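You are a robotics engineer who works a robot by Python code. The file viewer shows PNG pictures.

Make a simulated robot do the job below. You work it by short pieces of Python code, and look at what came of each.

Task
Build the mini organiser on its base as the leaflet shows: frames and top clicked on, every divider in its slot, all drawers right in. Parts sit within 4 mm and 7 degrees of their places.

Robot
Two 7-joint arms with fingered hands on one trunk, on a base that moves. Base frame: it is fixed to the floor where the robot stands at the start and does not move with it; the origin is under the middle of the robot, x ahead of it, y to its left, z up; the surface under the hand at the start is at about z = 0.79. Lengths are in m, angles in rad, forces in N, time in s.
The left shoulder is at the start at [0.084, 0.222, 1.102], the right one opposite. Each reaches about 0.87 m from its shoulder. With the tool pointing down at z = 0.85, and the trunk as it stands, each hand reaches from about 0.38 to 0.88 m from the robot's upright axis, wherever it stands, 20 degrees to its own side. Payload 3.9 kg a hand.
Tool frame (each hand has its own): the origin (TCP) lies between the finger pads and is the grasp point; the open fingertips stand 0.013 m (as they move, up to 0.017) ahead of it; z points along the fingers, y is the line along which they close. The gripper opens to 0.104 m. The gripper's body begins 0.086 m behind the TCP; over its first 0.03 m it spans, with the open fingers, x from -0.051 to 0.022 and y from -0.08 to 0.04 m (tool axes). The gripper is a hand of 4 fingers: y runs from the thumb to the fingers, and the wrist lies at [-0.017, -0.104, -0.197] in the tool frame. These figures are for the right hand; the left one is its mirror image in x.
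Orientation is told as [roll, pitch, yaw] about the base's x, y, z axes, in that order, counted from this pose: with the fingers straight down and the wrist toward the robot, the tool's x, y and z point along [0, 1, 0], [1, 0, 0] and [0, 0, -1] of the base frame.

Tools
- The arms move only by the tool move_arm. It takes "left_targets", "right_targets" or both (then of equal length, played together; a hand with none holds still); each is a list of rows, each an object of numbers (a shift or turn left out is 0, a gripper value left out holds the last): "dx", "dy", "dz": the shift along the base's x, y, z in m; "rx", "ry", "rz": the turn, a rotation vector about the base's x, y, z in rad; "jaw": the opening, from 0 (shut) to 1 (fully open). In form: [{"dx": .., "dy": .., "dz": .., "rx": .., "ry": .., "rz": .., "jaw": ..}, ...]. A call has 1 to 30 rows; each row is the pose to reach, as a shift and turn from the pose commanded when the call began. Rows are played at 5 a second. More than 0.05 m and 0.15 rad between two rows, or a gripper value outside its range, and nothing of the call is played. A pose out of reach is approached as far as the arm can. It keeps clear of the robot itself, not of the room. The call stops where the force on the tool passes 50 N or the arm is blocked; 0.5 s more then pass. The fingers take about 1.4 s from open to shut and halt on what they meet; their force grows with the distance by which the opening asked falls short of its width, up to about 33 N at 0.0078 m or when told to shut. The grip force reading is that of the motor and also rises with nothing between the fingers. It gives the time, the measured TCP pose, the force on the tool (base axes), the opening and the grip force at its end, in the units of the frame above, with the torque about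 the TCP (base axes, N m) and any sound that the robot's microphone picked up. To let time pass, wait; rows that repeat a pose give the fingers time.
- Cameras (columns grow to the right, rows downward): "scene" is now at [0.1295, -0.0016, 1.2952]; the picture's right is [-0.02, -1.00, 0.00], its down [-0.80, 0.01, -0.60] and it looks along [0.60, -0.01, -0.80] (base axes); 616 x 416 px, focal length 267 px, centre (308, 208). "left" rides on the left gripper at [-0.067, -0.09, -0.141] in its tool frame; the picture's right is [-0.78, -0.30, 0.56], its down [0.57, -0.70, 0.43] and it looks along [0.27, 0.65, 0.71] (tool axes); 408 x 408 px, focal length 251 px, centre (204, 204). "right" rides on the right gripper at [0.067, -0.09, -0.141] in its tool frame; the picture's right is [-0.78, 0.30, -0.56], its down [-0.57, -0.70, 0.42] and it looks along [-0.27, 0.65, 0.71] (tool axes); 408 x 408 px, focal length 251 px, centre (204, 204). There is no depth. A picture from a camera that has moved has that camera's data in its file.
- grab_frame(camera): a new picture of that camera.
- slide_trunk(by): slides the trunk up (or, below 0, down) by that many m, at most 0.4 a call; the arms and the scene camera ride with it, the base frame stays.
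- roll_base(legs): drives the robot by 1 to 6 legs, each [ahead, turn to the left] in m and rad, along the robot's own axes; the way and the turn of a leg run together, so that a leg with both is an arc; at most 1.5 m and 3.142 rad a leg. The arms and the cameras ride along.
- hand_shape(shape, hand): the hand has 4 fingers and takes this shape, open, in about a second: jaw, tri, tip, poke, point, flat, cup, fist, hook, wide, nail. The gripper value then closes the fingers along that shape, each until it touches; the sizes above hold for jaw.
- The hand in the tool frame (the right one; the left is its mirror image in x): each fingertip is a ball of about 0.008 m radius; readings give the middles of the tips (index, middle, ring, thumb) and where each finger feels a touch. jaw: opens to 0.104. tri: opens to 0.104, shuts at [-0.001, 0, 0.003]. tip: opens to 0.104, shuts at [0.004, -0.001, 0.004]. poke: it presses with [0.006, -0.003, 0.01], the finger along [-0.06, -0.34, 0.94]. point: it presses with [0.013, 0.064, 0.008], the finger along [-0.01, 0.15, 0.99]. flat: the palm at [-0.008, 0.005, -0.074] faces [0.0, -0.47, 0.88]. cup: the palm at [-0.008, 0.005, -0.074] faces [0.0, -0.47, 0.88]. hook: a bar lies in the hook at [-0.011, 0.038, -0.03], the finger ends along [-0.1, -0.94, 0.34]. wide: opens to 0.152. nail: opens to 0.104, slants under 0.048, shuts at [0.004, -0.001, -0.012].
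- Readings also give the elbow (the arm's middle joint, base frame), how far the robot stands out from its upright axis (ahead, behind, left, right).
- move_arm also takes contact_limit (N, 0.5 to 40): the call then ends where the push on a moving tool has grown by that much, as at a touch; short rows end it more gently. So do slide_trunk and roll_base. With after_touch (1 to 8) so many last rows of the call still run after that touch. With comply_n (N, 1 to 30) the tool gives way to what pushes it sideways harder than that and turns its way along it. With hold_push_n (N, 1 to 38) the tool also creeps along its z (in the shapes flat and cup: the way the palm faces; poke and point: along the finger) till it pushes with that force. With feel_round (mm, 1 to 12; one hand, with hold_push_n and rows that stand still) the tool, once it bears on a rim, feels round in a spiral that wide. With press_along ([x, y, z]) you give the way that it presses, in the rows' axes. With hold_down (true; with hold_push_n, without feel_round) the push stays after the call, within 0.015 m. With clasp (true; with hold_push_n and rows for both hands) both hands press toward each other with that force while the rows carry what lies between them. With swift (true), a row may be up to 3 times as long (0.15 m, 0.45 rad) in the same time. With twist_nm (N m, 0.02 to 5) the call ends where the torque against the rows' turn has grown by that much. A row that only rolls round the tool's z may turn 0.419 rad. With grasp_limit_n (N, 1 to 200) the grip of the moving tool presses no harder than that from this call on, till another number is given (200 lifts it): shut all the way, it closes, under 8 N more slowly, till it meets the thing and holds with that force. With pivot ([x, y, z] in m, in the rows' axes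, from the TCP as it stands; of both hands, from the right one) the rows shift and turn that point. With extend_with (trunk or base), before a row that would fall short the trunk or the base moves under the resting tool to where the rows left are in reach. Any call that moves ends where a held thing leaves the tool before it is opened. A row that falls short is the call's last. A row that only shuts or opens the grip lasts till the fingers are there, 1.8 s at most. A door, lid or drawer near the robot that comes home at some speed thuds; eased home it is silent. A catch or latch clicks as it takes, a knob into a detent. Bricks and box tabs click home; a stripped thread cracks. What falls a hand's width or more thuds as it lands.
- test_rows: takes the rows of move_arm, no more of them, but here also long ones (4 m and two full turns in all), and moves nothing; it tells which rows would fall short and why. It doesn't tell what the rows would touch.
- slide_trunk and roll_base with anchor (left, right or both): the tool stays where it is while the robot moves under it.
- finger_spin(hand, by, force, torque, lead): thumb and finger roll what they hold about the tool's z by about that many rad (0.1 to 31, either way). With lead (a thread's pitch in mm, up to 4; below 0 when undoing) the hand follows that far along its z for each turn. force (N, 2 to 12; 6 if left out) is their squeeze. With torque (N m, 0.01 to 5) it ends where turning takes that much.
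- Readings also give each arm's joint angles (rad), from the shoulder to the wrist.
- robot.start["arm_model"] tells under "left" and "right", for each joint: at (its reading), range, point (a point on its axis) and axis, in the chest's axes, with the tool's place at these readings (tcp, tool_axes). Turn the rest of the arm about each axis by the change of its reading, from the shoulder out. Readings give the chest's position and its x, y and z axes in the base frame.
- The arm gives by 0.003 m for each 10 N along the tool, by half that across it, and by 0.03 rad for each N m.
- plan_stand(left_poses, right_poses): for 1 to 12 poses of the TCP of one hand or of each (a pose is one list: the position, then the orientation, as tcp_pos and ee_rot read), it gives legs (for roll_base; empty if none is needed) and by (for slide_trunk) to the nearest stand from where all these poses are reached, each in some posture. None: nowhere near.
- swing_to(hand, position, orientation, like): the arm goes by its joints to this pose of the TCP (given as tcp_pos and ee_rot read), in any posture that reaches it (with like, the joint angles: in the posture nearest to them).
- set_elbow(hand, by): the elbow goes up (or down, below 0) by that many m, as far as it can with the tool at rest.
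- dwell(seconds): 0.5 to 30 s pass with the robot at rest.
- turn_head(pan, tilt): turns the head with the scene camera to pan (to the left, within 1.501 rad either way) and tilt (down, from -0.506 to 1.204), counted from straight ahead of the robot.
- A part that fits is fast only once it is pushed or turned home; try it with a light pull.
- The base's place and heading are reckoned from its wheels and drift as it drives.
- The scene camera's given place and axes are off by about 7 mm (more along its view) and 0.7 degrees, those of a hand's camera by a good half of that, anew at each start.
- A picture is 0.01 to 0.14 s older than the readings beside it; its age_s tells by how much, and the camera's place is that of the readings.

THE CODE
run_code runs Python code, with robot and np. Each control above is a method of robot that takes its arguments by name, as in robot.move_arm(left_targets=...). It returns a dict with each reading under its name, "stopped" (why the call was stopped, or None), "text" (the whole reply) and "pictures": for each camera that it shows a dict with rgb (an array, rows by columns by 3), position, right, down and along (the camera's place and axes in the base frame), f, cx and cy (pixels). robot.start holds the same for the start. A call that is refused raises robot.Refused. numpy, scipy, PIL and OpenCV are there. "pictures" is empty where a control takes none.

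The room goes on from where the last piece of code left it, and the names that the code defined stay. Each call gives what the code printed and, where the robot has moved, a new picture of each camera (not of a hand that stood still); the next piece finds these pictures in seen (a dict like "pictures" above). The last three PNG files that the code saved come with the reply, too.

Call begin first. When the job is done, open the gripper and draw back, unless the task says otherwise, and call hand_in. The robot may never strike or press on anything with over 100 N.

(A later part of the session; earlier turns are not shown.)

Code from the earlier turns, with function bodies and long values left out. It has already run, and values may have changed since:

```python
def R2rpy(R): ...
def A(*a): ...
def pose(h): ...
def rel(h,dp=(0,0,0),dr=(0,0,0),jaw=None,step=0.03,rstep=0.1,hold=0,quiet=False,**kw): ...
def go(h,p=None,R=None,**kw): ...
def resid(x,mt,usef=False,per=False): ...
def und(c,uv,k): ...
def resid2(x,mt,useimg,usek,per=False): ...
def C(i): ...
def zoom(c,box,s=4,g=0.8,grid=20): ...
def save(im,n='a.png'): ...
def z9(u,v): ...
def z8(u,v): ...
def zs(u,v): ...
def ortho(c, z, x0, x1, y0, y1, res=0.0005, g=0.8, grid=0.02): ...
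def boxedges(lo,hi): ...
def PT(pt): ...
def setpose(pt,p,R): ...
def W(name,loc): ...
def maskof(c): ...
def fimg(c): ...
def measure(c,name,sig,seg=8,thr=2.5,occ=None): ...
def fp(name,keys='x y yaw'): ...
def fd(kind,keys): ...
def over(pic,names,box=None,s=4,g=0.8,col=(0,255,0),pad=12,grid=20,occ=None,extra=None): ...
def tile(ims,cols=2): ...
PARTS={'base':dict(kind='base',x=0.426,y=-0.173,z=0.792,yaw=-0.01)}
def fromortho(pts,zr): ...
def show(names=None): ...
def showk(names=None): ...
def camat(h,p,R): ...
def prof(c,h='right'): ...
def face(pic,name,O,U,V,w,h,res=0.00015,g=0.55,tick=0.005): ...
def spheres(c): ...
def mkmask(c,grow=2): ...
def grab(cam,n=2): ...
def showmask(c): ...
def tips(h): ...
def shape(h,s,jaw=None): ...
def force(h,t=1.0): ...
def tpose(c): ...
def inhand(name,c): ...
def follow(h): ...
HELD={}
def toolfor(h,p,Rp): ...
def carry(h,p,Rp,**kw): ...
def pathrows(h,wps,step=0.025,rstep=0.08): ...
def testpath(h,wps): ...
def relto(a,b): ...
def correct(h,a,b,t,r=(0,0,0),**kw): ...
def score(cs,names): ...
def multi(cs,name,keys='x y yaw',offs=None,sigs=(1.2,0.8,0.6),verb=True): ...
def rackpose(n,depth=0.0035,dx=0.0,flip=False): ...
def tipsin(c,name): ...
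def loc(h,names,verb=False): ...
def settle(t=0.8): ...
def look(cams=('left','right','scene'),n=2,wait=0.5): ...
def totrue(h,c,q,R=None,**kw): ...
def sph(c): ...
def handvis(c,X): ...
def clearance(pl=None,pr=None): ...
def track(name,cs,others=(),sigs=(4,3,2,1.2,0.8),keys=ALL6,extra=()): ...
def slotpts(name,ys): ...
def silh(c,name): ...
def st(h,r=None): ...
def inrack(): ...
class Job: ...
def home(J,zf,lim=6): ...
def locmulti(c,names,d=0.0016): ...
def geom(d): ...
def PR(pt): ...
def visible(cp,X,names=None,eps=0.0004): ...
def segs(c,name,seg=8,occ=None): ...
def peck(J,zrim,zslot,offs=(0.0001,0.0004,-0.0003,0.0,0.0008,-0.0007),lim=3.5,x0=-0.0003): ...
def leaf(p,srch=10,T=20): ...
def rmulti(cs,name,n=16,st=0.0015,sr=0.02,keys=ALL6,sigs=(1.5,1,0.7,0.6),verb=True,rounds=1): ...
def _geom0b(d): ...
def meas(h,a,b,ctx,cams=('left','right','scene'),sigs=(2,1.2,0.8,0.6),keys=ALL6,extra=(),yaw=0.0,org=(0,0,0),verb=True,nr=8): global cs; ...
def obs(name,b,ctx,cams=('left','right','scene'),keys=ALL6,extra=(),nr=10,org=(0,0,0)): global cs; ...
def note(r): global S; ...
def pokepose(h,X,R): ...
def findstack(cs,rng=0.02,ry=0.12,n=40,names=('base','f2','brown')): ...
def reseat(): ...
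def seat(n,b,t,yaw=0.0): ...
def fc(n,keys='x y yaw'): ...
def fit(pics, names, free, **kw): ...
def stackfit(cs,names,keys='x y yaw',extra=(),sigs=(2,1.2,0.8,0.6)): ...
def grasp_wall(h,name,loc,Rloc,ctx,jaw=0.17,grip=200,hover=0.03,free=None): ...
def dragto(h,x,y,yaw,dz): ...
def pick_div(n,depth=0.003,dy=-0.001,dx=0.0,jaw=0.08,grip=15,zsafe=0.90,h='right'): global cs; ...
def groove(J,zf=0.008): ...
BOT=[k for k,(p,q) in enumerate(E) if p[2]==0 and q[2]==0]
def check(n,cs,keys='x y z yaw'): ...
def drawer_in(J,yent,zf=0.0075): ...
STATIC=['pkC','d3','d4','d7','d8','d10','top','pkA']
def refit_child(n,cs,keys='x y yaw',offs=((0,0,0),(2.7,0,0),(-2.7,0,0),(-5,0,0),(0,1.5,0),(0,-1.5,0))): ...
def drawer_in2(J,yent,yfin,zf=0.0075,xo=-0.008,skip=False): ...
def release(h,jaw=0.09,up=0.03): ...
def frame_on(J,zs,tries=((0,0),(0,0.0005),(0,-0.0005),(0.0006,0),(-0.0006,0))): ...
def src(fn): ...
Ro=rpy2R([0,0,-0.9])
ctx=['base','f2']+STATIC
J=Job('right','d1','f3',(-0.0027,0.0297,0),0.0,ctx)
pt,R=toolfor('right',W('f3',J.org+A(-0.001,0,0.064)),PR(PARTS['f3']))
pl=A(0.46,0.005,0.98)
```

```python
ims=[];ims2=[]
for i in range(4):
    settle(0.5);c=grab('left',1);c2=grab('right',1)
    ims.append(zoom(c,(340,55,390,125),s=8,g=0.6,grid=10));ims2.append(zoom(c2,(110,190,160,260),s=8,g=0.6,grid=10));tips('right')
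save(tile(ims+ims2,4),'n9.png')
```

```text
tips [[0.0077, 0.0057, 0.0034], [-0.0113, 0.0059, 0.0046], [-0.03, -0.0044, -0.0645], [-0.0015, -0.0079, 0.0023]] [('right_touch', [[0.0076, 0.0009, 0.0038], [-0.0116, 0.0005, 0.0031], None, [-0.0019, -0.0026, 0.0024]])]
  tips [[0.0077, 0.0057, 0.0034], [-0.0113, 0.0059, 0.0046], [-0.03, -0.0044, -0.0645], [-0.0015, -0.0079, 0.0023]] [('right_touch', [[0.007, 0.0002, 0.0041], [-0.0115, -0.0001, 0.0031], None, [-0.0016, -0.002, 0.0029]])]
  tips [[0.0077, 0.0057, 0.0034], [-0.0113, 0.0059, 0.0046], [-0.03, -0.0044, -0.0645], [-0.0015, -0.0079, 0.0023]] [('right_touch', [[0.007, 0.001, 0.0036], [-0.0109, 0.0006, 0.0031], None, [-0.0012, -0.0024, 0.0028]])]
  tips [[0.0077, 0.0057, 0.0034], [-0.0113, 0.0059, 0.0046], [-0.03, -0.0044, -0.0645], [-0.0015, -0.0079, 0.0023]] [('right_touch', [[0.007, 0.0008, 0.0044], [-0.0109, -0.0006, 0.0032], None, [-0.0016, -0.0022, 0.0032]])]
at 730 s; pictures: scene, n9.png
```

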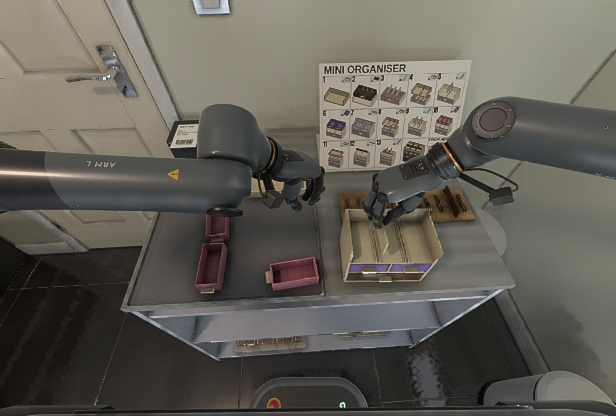

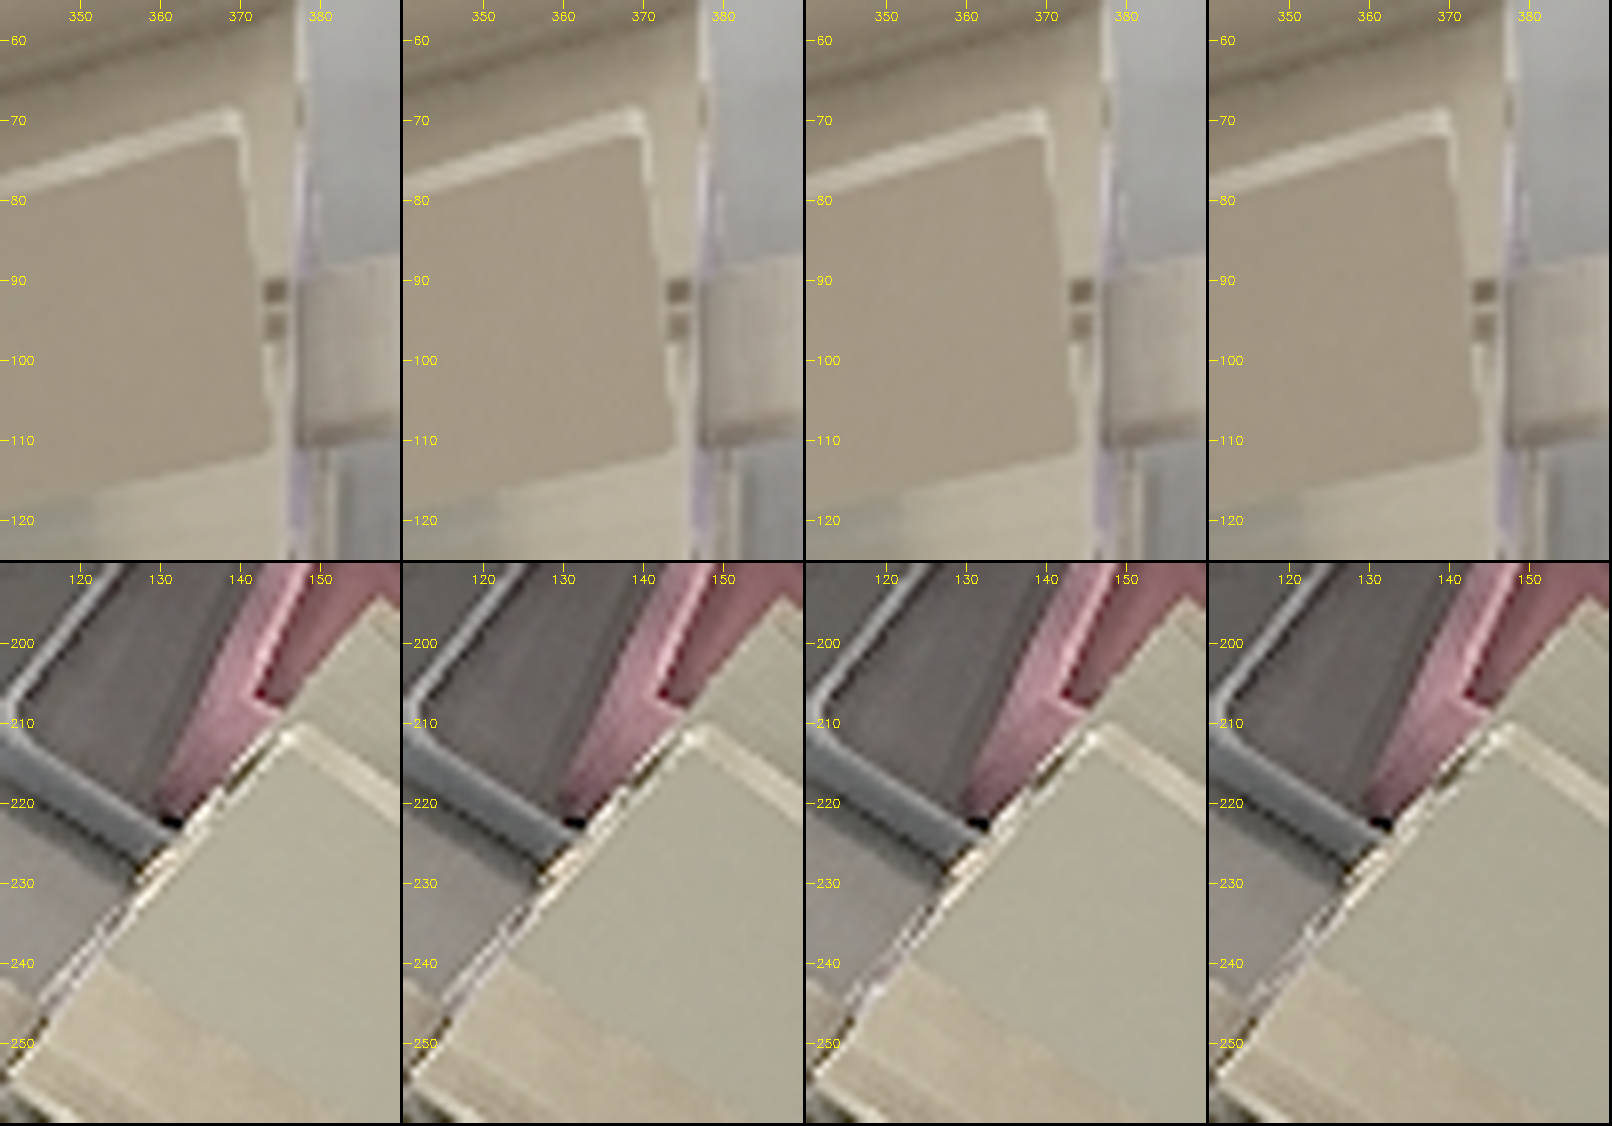

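```python
J.m(nr=14);J.m(nr=14)
J.to((-0.0012,0,0.0475));J.m(nr=14);J.m(nr=14);tips('right')
```

```text
d1/f3 t [-2.05  0.   48.39] r [-4.  2. 33.] | hand [ 0.6 -5.6 37.1] | sc 47/61 F [-0.47, -0.33, -0.01]
  d1/f3 t [-1.5  -0.53 47.7 ] r [ 6.  4. 24.] | hand [-0.5 -6.1 36.2] | sc 46/64 F [-0.19, 0.23, -0.38]
  d1/f3 t [-1.33  0.85 48.29] r [ 4.  3. -7.] | hand [-0.8 -6.  36.1] | sc 48/66 F [-0.37, -0.23, -0.36]
  d1/f3 t [-1.44  0.8  48.29] r [ 4.  4. -7.] | hand [-0.7 -6.  36. ] | sc 49/66 F [-0.13, -0.16, 0.33]
  tips [[0.0077, 0.0057, 0.0034], [-0.0113, 0.0059, 0.0046], [-0.03, -0.0044, -0.0645], [-0.0002, -0.0084, 0.0028]] [('right_touch', [[0.0068, 0.0012, 0.0043], [-0.011, 0.0001, 0.0023], None, [-0.0001, -0.0019, 0.0029]])]
at 732 s; pictures: scene
```

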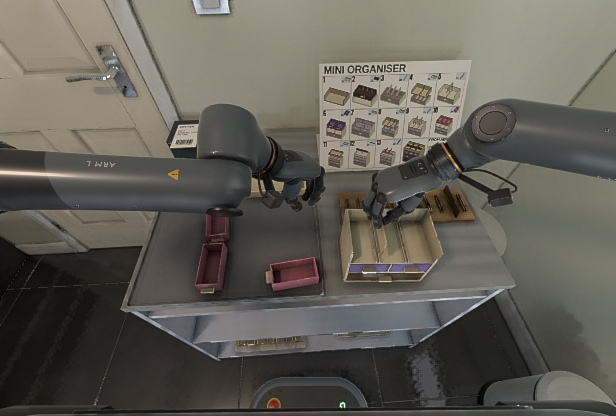

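```python
res=rel('right',(0,-0.0002,-0.007),contact_limit=2.0,step=0.001);J.m(nr=12);J.show('n10.png',n=2,size=800)
```

```text
right p [ 0.4217 -0.1454  0.96  ] rpy [0.028, -0.127, 1.606] F [-0.1, -0.1, 0.4] gap 0.0 gf 15.1 el [ 0.19 -0.49  1.25] stop None
  d1/f3 t [-1.07  0.55 40.59] r [ 4.  5. -8.] | hand [-0.7 -6.1 35.9] | sc 48/68 F [-0.57, 0.26, 0.38]
at 734 s; pictures: scene, right, n10.png
```

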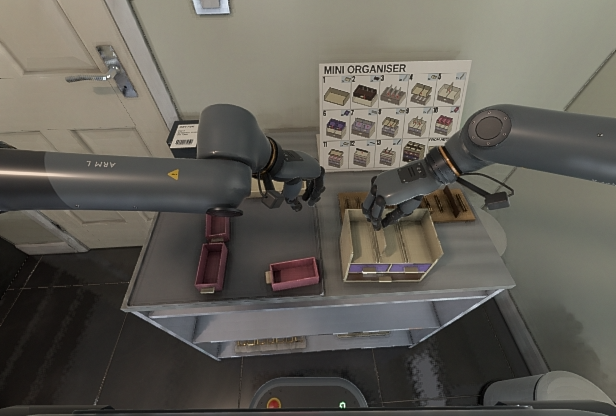

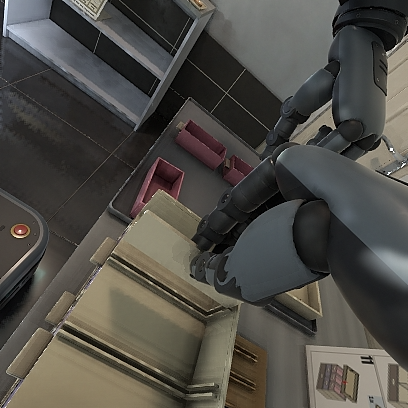

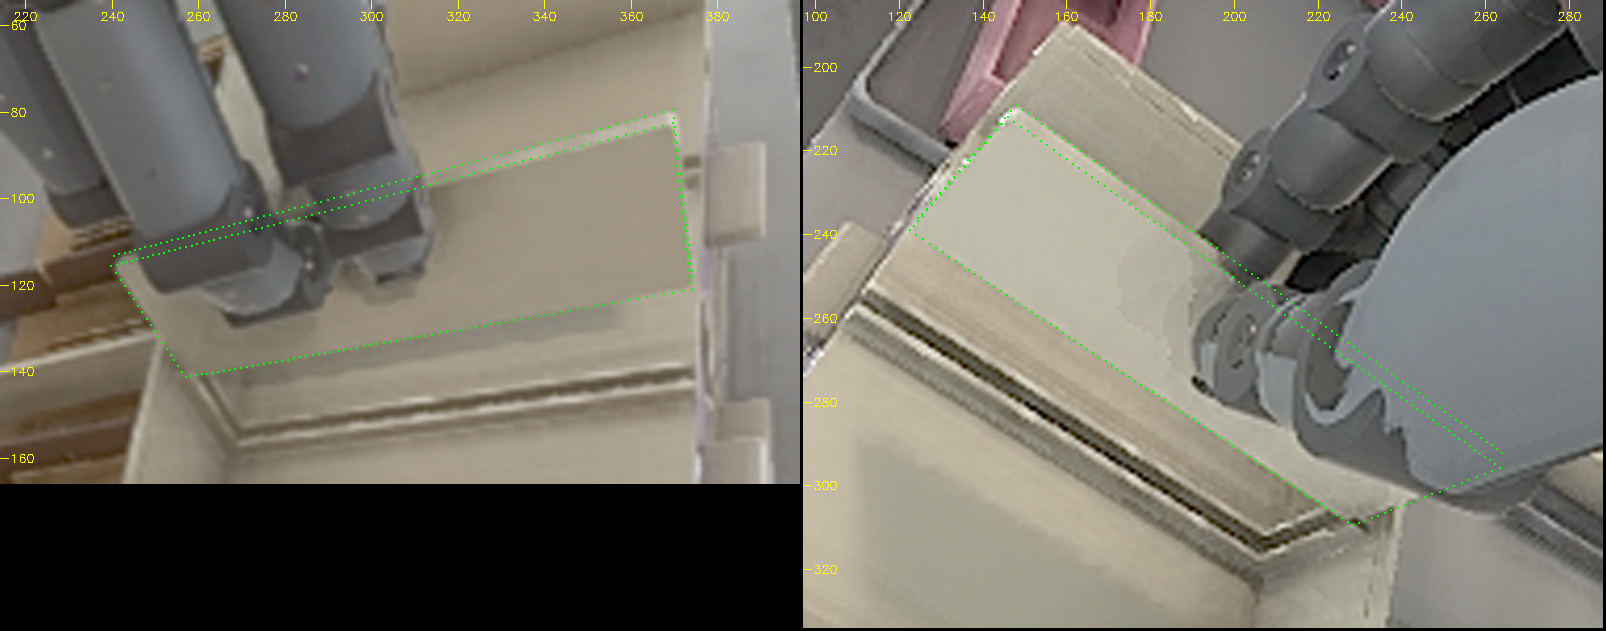

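```python
J.to((-0.0005,0,0.027),contact_limit=3,step=0.002);J.m()
J.to((-0.0003,0,0.0165),contact_limit=3,step=0.002);J.m()
if abs(J.t[1])>0.0005 or abs(J.r[2])>0.008: J.to((-0.0003,0,0.0155),contact_limit=3,step=0.002);J.m()
J.show('n11.png',n=2,size=800)
```

```text
d1/f3 t [-1.67  0.09 28.37] r [16. 13.  2.] | hand [-0.6 -6.1 35.7] | sc 56/65 F [-0.12, 0.04, -0.02]
  d1/f3 t [ 0.58 -0.5  15.27] r [-21. -10. -11.] | hand [-0.8 -5.8 36.8] | sc 52/62 F [-0.04, -0.6, 0.04]
  d1/f3 t [-0.43  1.58 14.2 ] r [ 2. -2.  2.] | hand [-0.6 -5.3 37.5] | sc 49/58 F [-0.11, -0.02, -0.37]
at 740 s; pictures: scene, right, n11.png
```

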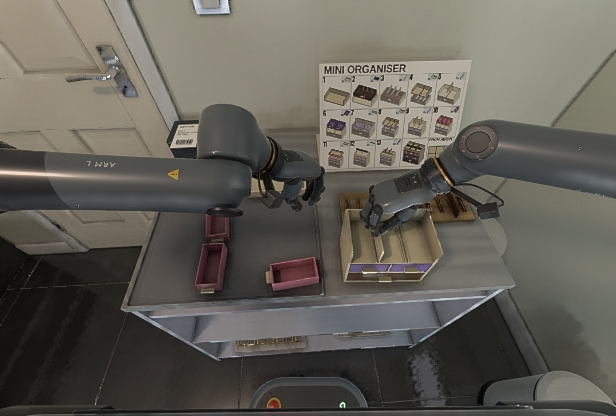

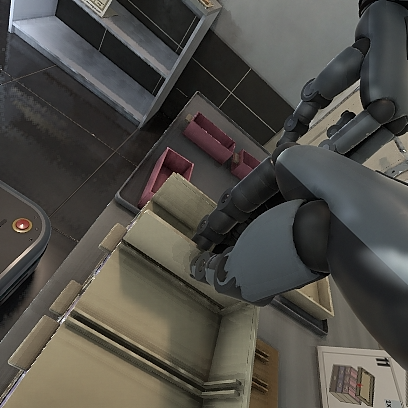

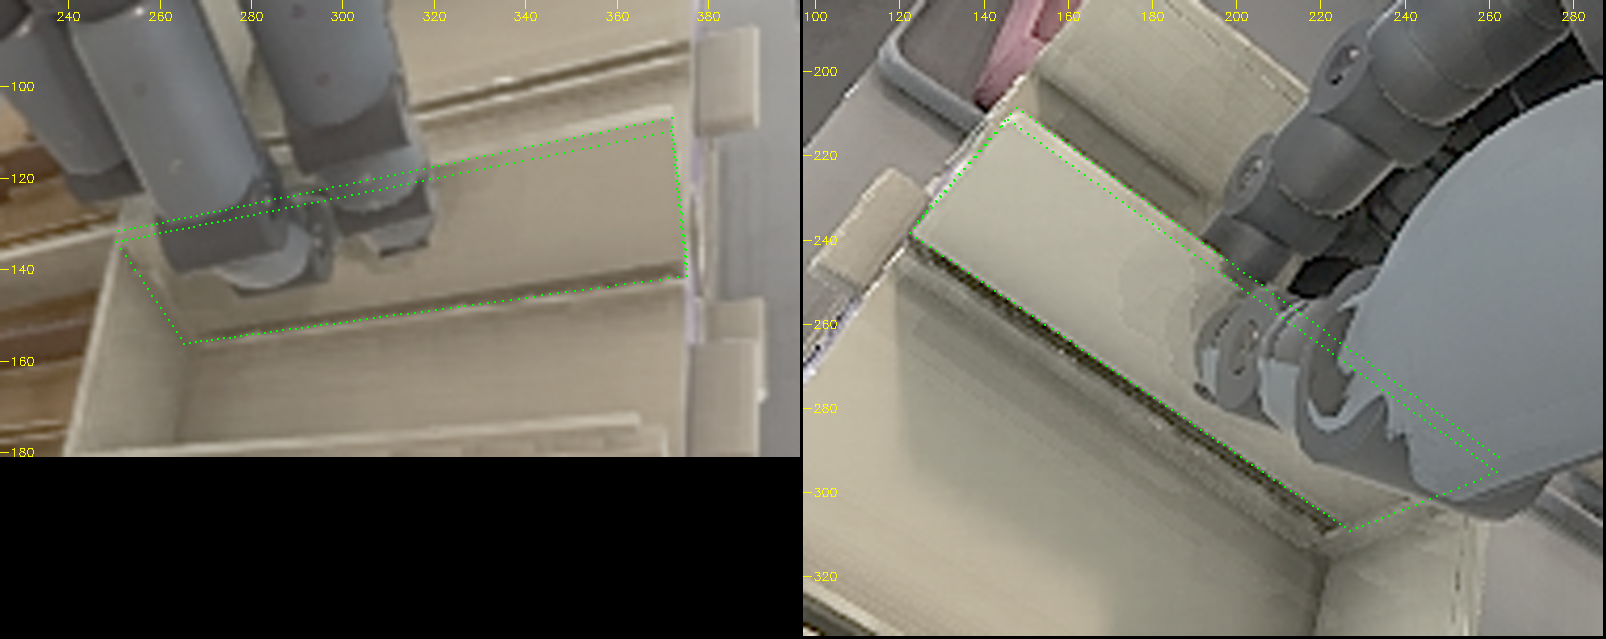

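```python
n,t,Rr=HELD['right'];HELD['right']=(n,A(-0.0007,-0.0061,0.0359),Rr);PARTS['d1']['skip']=BOT
J.m(nr=0);J.show('n12.png',n=2,size=800)
```

```text
d1/f3 t [-0.35 -1.65 16.07] r [-41.   1.   1.] | hand [-0.6 -8.2 35.5] | sc 24/30 F [-0.28, -0.23, 0.06]
at 740 s; pictures: scene, n12.png
```

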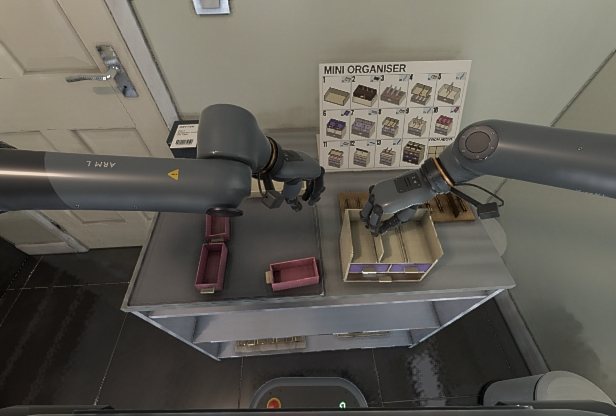

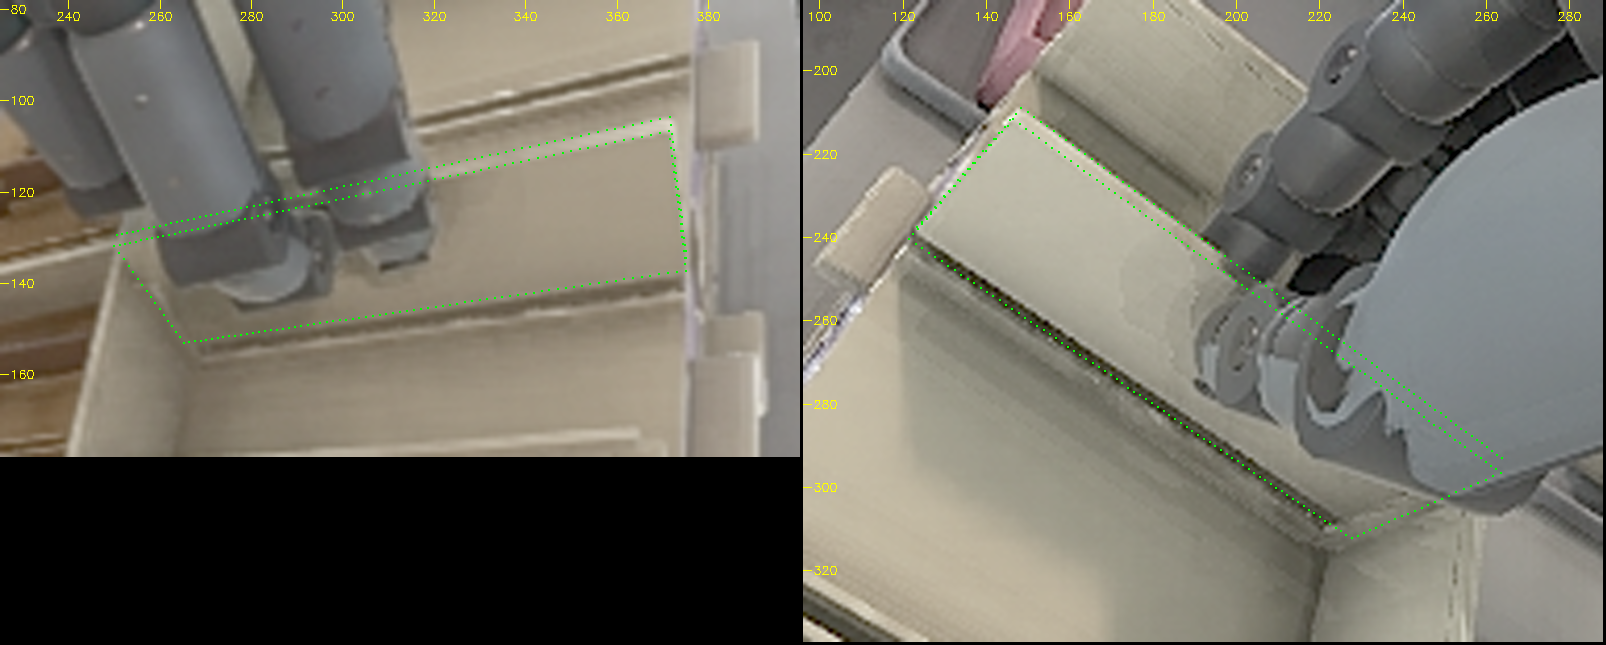

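```python
n,t,Rr=HELD['right'];p0=pose('right')[0]
res=rel('right',(0,0,-0.012),contact_limit=3.5,step=0.001);J.m(nr=0,keys='x y z yaw ry');print(pose('right')[0]-p0);J.show('n13.png',n=2,size=800)
```

```text
right p [ 0.4225 -0.1453  0.9279] rpy [0.018, -0.127, 1.623] F [0.0, 0.9, 0.7] gap 0.0 gf 14.9 el [ 0.2  -0.49  1.23] stop stopped in row 12 (right hand): the force on the tool changed by as much as
  d1/f3 t [ 0.04 -2.23  8.06] r [-43. -14. -16.] | hand [-0.7 -9.1 34.6] | sc 21/29 F [0.21, 0.1, 1.14]
[ 0.0003  0.0009 -0.007 ]
at 744 s; pictures: scene, right, n13.png
```

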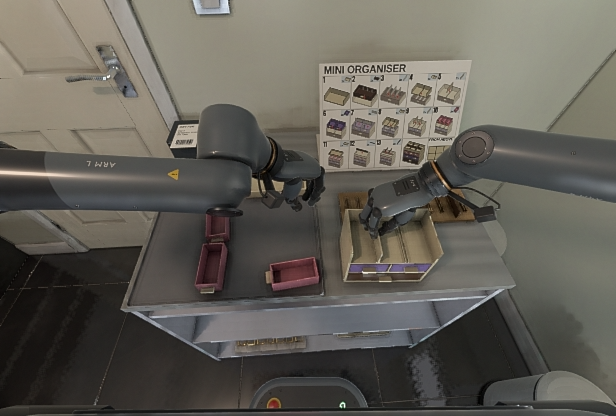

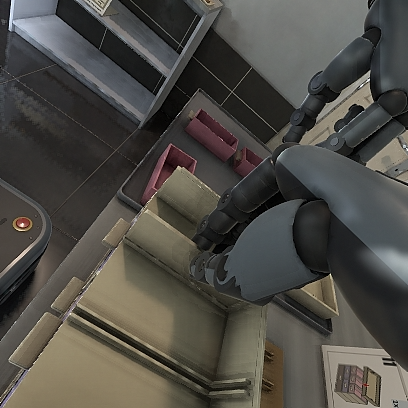

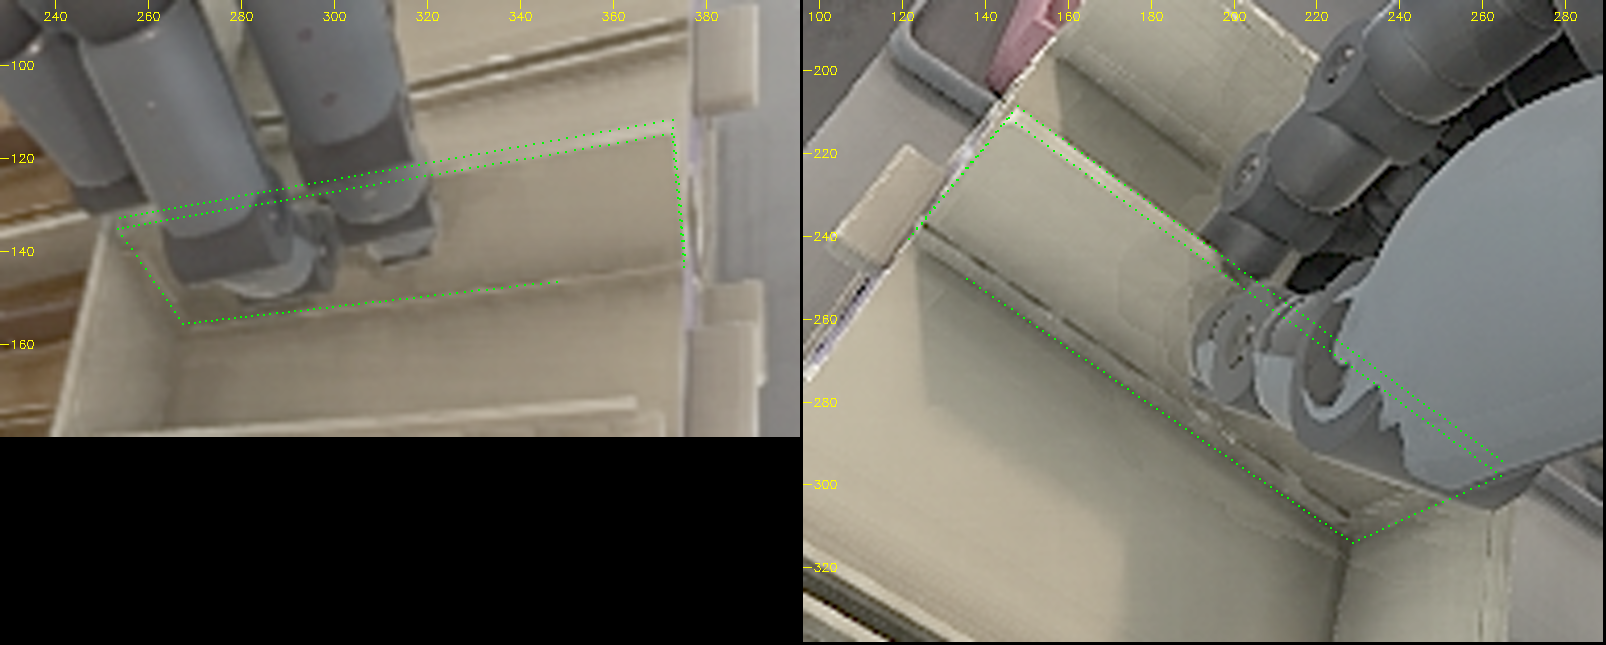

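```python
res=rel('right',(0,0,-0.004),contact_limit=4,step=0.001)
release('right')
rel('right',(0,0,0.02),quiet=True)
seat('d1','f3',(-0.0027,0.0297,0.0072))
cs=look()
for c in cs[:2]: locmulti(c,['f3']+ctx)
stackfit(cs,['base','f2','f3']);show(['base'])
check('d1',cs,'x y z yaw ry');J.show('n14.png',n=3,size=700);reseat()
```

```text
right p [ 0.4217 -0.1448  0.9277] rpy [0.018, -0.127, 1.623] F [-0.2, 0.7, 0.6] gap 0.0 gf 15.0 el [ 0.2  -0.49  1.23] stop stopped in row 3 (right hand): the force on the tool changed by as much as 
segs 851 / 787 med |r| 0.18 x=423.9(0.1) y=-176.3(0.2) yaw=0.7(1.1)
base x=423.9 y=-176.3 z=790.4 yaw=0.7 rx=0.0 ry=0.0
segs 47 / 48 med |r| 0.07 x=421.0(0.3) y=-146.5(0.2) z=890.3(0.2) yaw=4.1(5.9) ry=-2.4(7.4)
  d1 in f3: t [-2.86 29.86  7.25] r [ 0.  -2.4  3.3]
at 749 s; pictures: scene, right, n14.png
```

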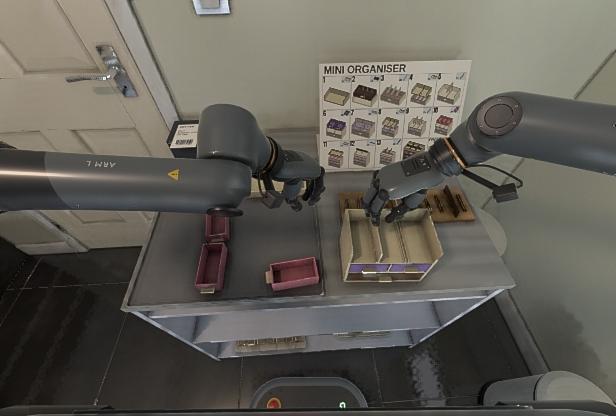

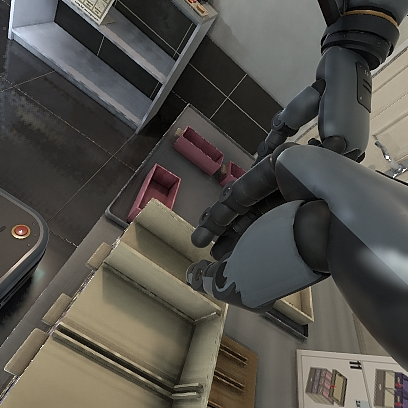

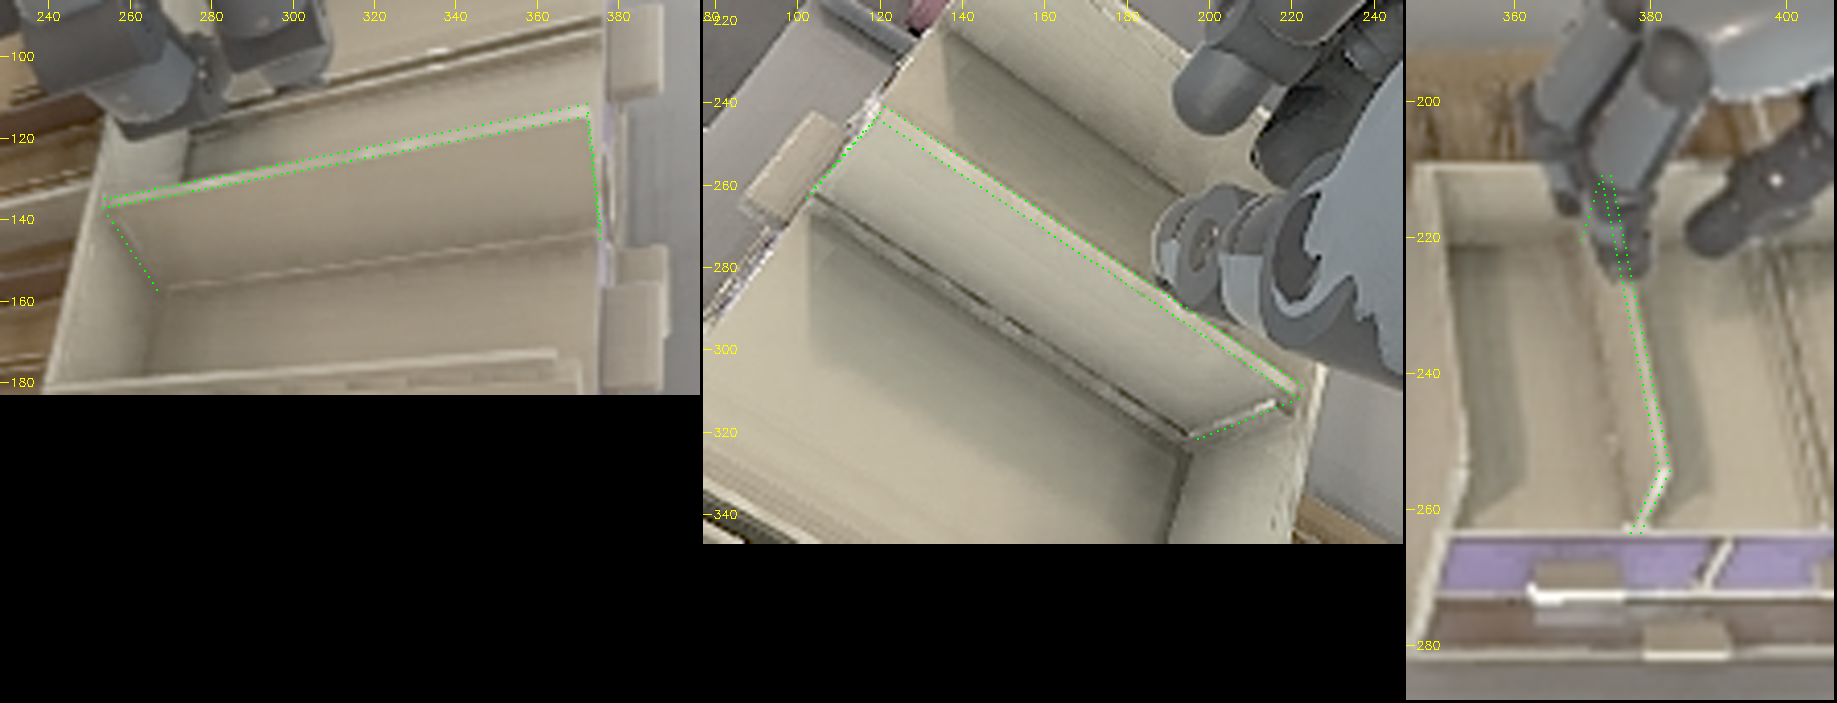

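```python
q,R=rackpose('d5');print(q,clearance(None,(q+A(0,0,0.14),R)),clearance(None,(q,R)))
ok=testpath('right',[(A(q[0],q[1],0.985),R),(q,R)])
if ok and pick_div('d5',zsafe=0.985):
    p,R=pose('right');go('right',A(p[0],-0.206,0.995),R,quiet=True);follow('right')
    ctx=['base','f2','d1']+STATIC
    J=Job('right','d5','f3',(-0.0027,-0.0297,0),0.0,ctx)
    cs=look();follow('right')
    for c in cs[:2]: locmulti(c,['f3']+ctx)
    rmulti(cs,'d5',n=20,st=0.003,sr=0.03,sigs=(4,2.5,1.5,0.8,0.6),rounds=2);inhand('d5',cs[1]);relto('d5','f3')
    J.show('n15.png',n=3,size=600)
```

```text
[ 0.5868 -0.2417  0.8378] 0.19147570361714228 0.2094317695322599
7 every row is in reach
segs 131 / 144 med |r| 0.13 rx=-130.2(7.2)
right p [ 0.587 -0.239  0.839] rpy [0.001, -0.003, 1.605] F [0.4, 0.1, 0.1] gap 0.0078 gf 0.2 el [ 0.29 -0.42  1.16] stop None
  tips [[0.0066, 0.0074, 0.0036], [-0.0107, 0.0071, 0.0038], [-0.0292, -0.0061, -0.057], [-0.0006, -0.0073, 0.0032]] [('right_touch', [[0.0075, 0.0022, 0.0042], [-0.011, 0.0022, 0.0029], None, [0.0002, -0.001, 0.0027]])]
  in hand [ 0.8 -3.7 39.2] [ -106.   104. -1572.]
right p [ 0.5879 -0.2384  0.8573] rpy [-0.001, -0.003, 1.605] F [-0.2, 0.2, 0.1] gap 0.0 gf 14.5 el [ 0.28 -0.43  1.17] stop None
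  rmulti d5 [(36, (0.0, 0.0, 0.0)), (36, (-0.0, 0.0, -0.0)), (36, (0.0, -0.0, -0.0)), (36, (-0.0, 0.0, -0.0)), (36, (0.0, -0.0, 0.0))]
  in hand [-0.2 -3.6 39. ] [  -94.    80. -1552.]
  d5 in f3: t [163.91 -32.18  73.23] r [-108.1   -9.8   52.5]
at 762 s; pictures: scene, right, n15.png
```

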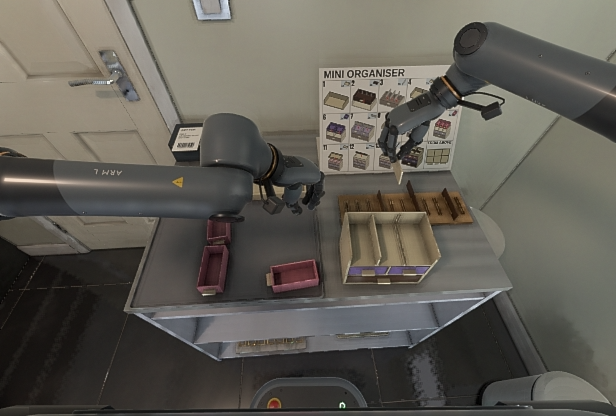

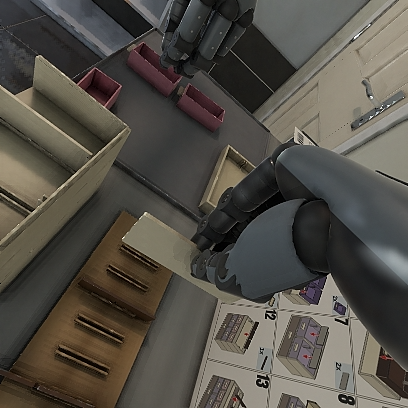

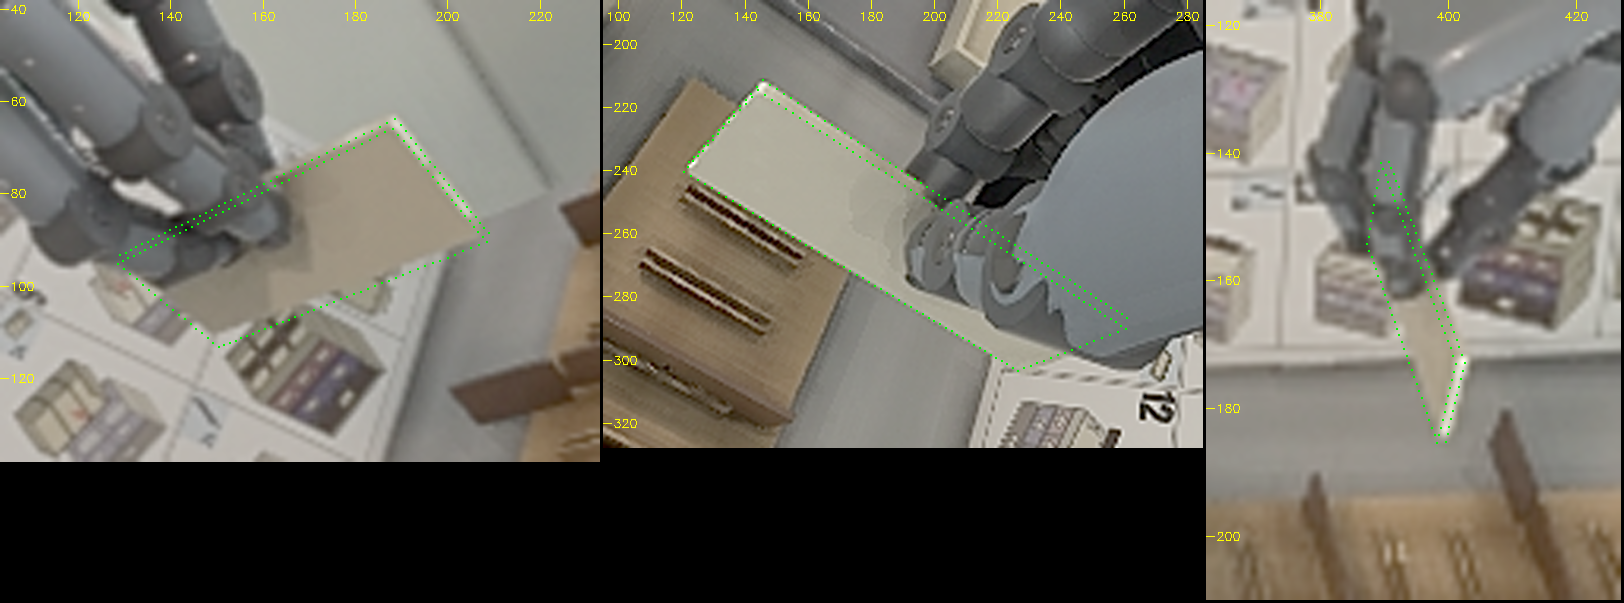

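```python
pt,R=toolfor('right',W('f3',J.org+A(-0.001,0,0.064)),PR(PARTS['f3']))
pl=A(0.46,-0.05,0.985);print(pt,R2rpy(R),clearance((pl,Ro),(pt,R)))
if testpath('right',[(pt,R),(pt-A(0,0,0.06),R)]):
    J.carry((-0.001,0,0.064))
    go('left',pl,Ro,quiet=True)
    J.m(sigs=(4,2.5,1.5,0.8,0.6),nr=16);J.to((-0.0012,0,0.056));J.m(nr=14);J.show('n16.png',n=2,size=800)
```

```text
[ 0.4204 -0.2068  0.9862] [ 0.0099 -0.1111  1.5541] 0.08402090241332252
5 every row is in reach
right p [ 0.4186 -0.2075  0.9876] rpy [0.007, -0.111, 1.556] F [0.8, -0.3, 0.6] gap 0.0 gf 14.9 el [ 0.14 -0.5   1.28] stop None
  d5/f3 t [-2.53 -1.62 66.59] r [ 10. -35. -15.] | hand [-1.2 -4.3 37.2] | sc 53/69 F [0.14, 0.06, -0.23]
  d5/f3 t [-1.5   0.44 56.66] r [ 1. -1. -3.] | hand [-1.  -4.3 37.1] | sc 53/65 F [-0.27, -0.25, -0.22]
at 767 s; pictures: scene, right, left, n16.png
```

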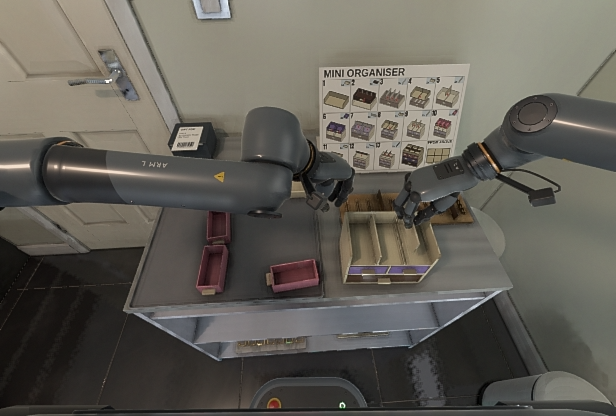

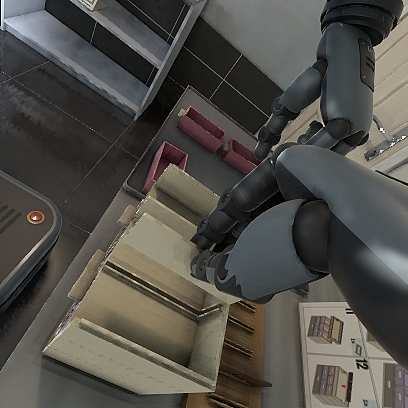

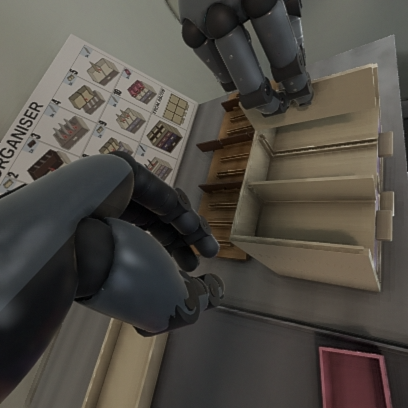

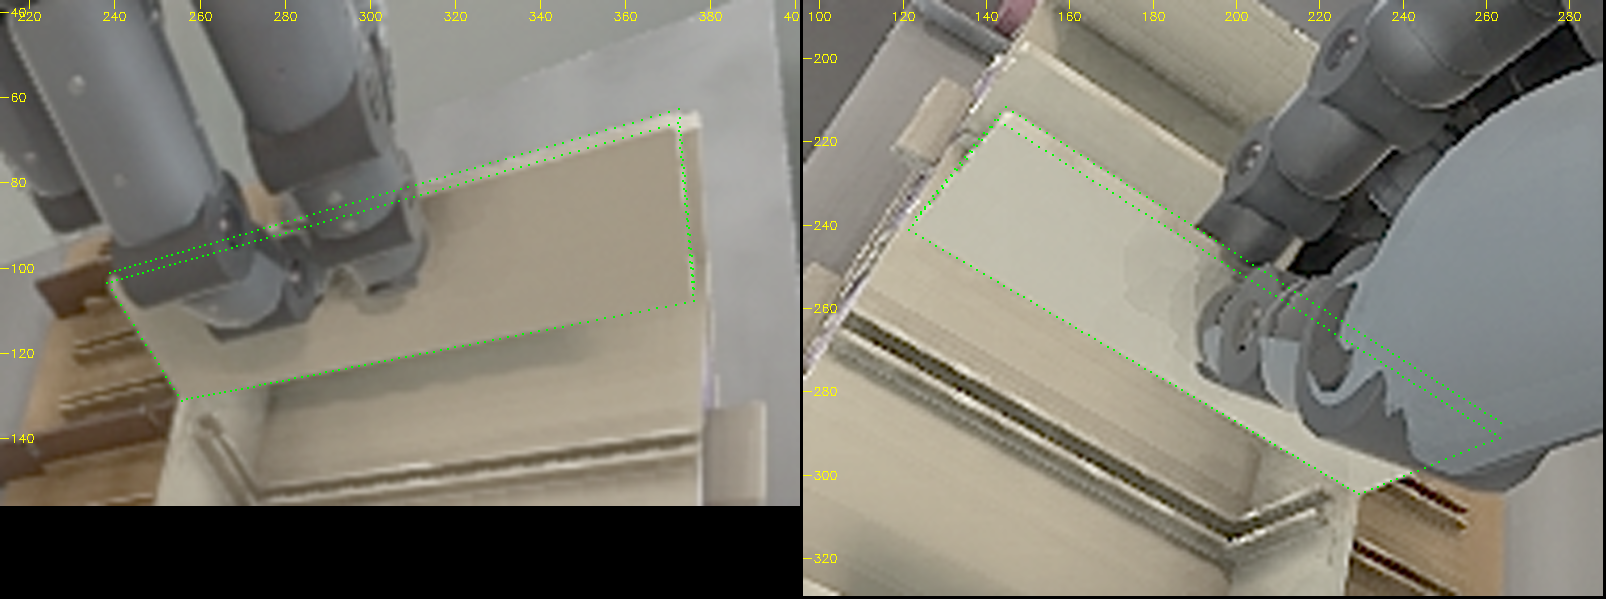

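```python
def tan_enter(J):
    for k in range(5):
        J.to((-0.0012,0,0.0478));t,r=J.m(nr=12)
        if abs(t[1]+r[2]*0.052)<0.0005 and abs(t[0]+0.0012)<0.0008 and abs(r[2])<0.012 and t[2]>0.046: break
    res=rel('right',(0,0,0.0405-t[2]),contact_limit=2.0,step=0.001);t,r=J.m(nr=12)
    return res['stopped'] is None and t[2]-0.052*r[1]<0.0425 and abs(r[1])<0.02
ok=tan_enter(J);print(ok);J.show('n17.png',n=2,size=800)
```

```text
d5/f3 t [-0.83  0.32 47.62] r [-0. -5. -4.] | hand [-1.2 -4.3 37.1] | sc 53/64 F [-0.12, -0.03, 0.08]
right p [ 0.422  -0.2058  0.9607] rpy [0.042, -0.098, 1.56] F [-0.5, -0.2, -0.2] gap 0.0 gf 15.1 el [ 0.16 -0.5   1.26] stop None
  d5/f3 t [-0.33 -0.64 40.05] r [-6.  1.  2.] | hand [-0.9 -4.2 37.1] | sc 51/63 F [-0.31, 0.34, -0.37]
True
at 771 s; pictures: scene, right, n17.png
```

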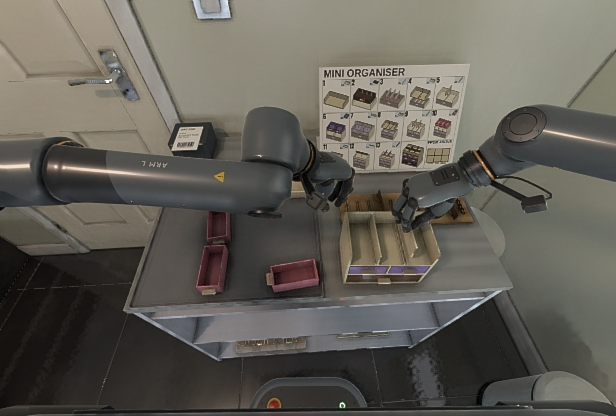

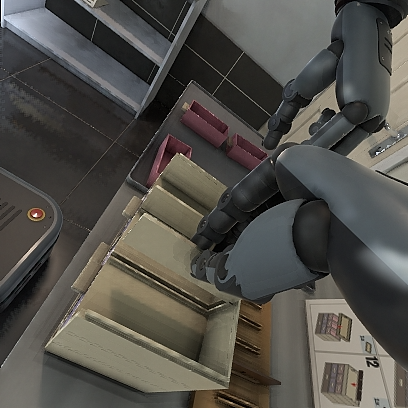

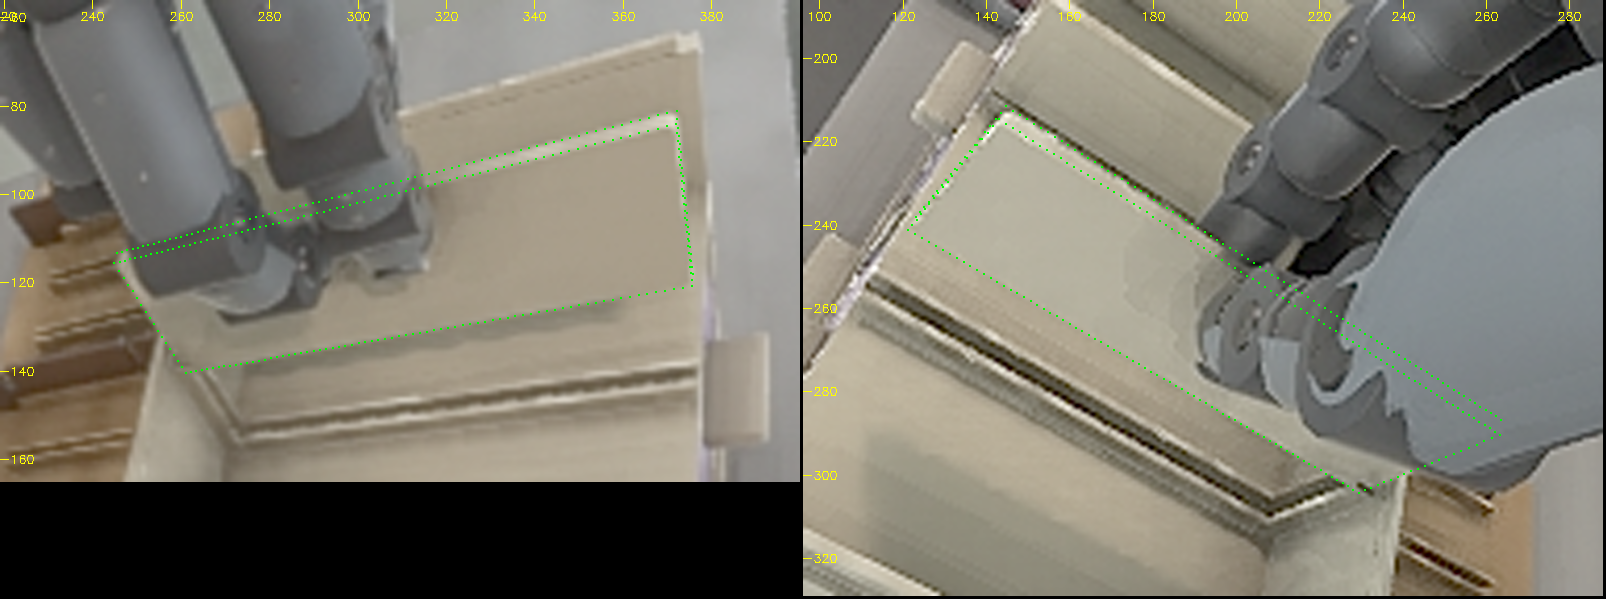

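```python
J.to((-0.0003,0,0.024),contact_limit=3,step=0.002);J.m()
J.to((-0.0003,0,0.0165),contact_limit=3,step=0.002);PARTS['d5']['skip']=BOT;J.m(nr=0,keys='x y z yaw ry')
if abs(J.t[1])>0.0006 or abs(J.r[2])>0.01: J.to((-0.0003,0,0.0155),contact_limit=3,step=0.002);J.m(nr=0,keys='x y z yaw ry')
res=rel('right',(0,0,0.004-J.t[2]),contact_limit=3.5,step=0.001);J.m(nr=0,keys='x y z yaw ry');J.show('n18.png',n=2,size=800)
```

```text
d5/f3 t [-0.35 -1.46 23.92] r [-27.  15.   8.] | hand [-0.8 -5.6 37.9] | sc 51/62 F [-0.29, -0.16, 0.12]
  d5/f3 t [ 0.27  0.15 16.61] r [  3. -14. -12.] | hand [-1.7 -5.6 37.1] | sc 23/29 F [0.18, -0.16, -0.06]
  d5/f3 t [-0.16  0.07 15.35] r [ 7. -1. -2.] | hand [-1.7 -5.7 37. ] | sc 26/31 F [-0.08, -0.34, -0.01]
right p [ 0.4236 -0.2053  0.9283] rpy [0.04, -0.129, 1.569] F [0.0, 0.2, -0.6] gap 0.0 gf 14.4 el [ 0.17 -0.5   1.25] stop stopped in row 12 (right hand): the force on the tool changed by as much as
  d5/f3 t [-0.09  0.14  7.15] r [3. 2. 0.] | hand [-1.6 -5.5 37.2] | sc 26/30 F [-0.07, -0.21, 1.13]
at 780 s; pictures: scene, right, n18.png
```

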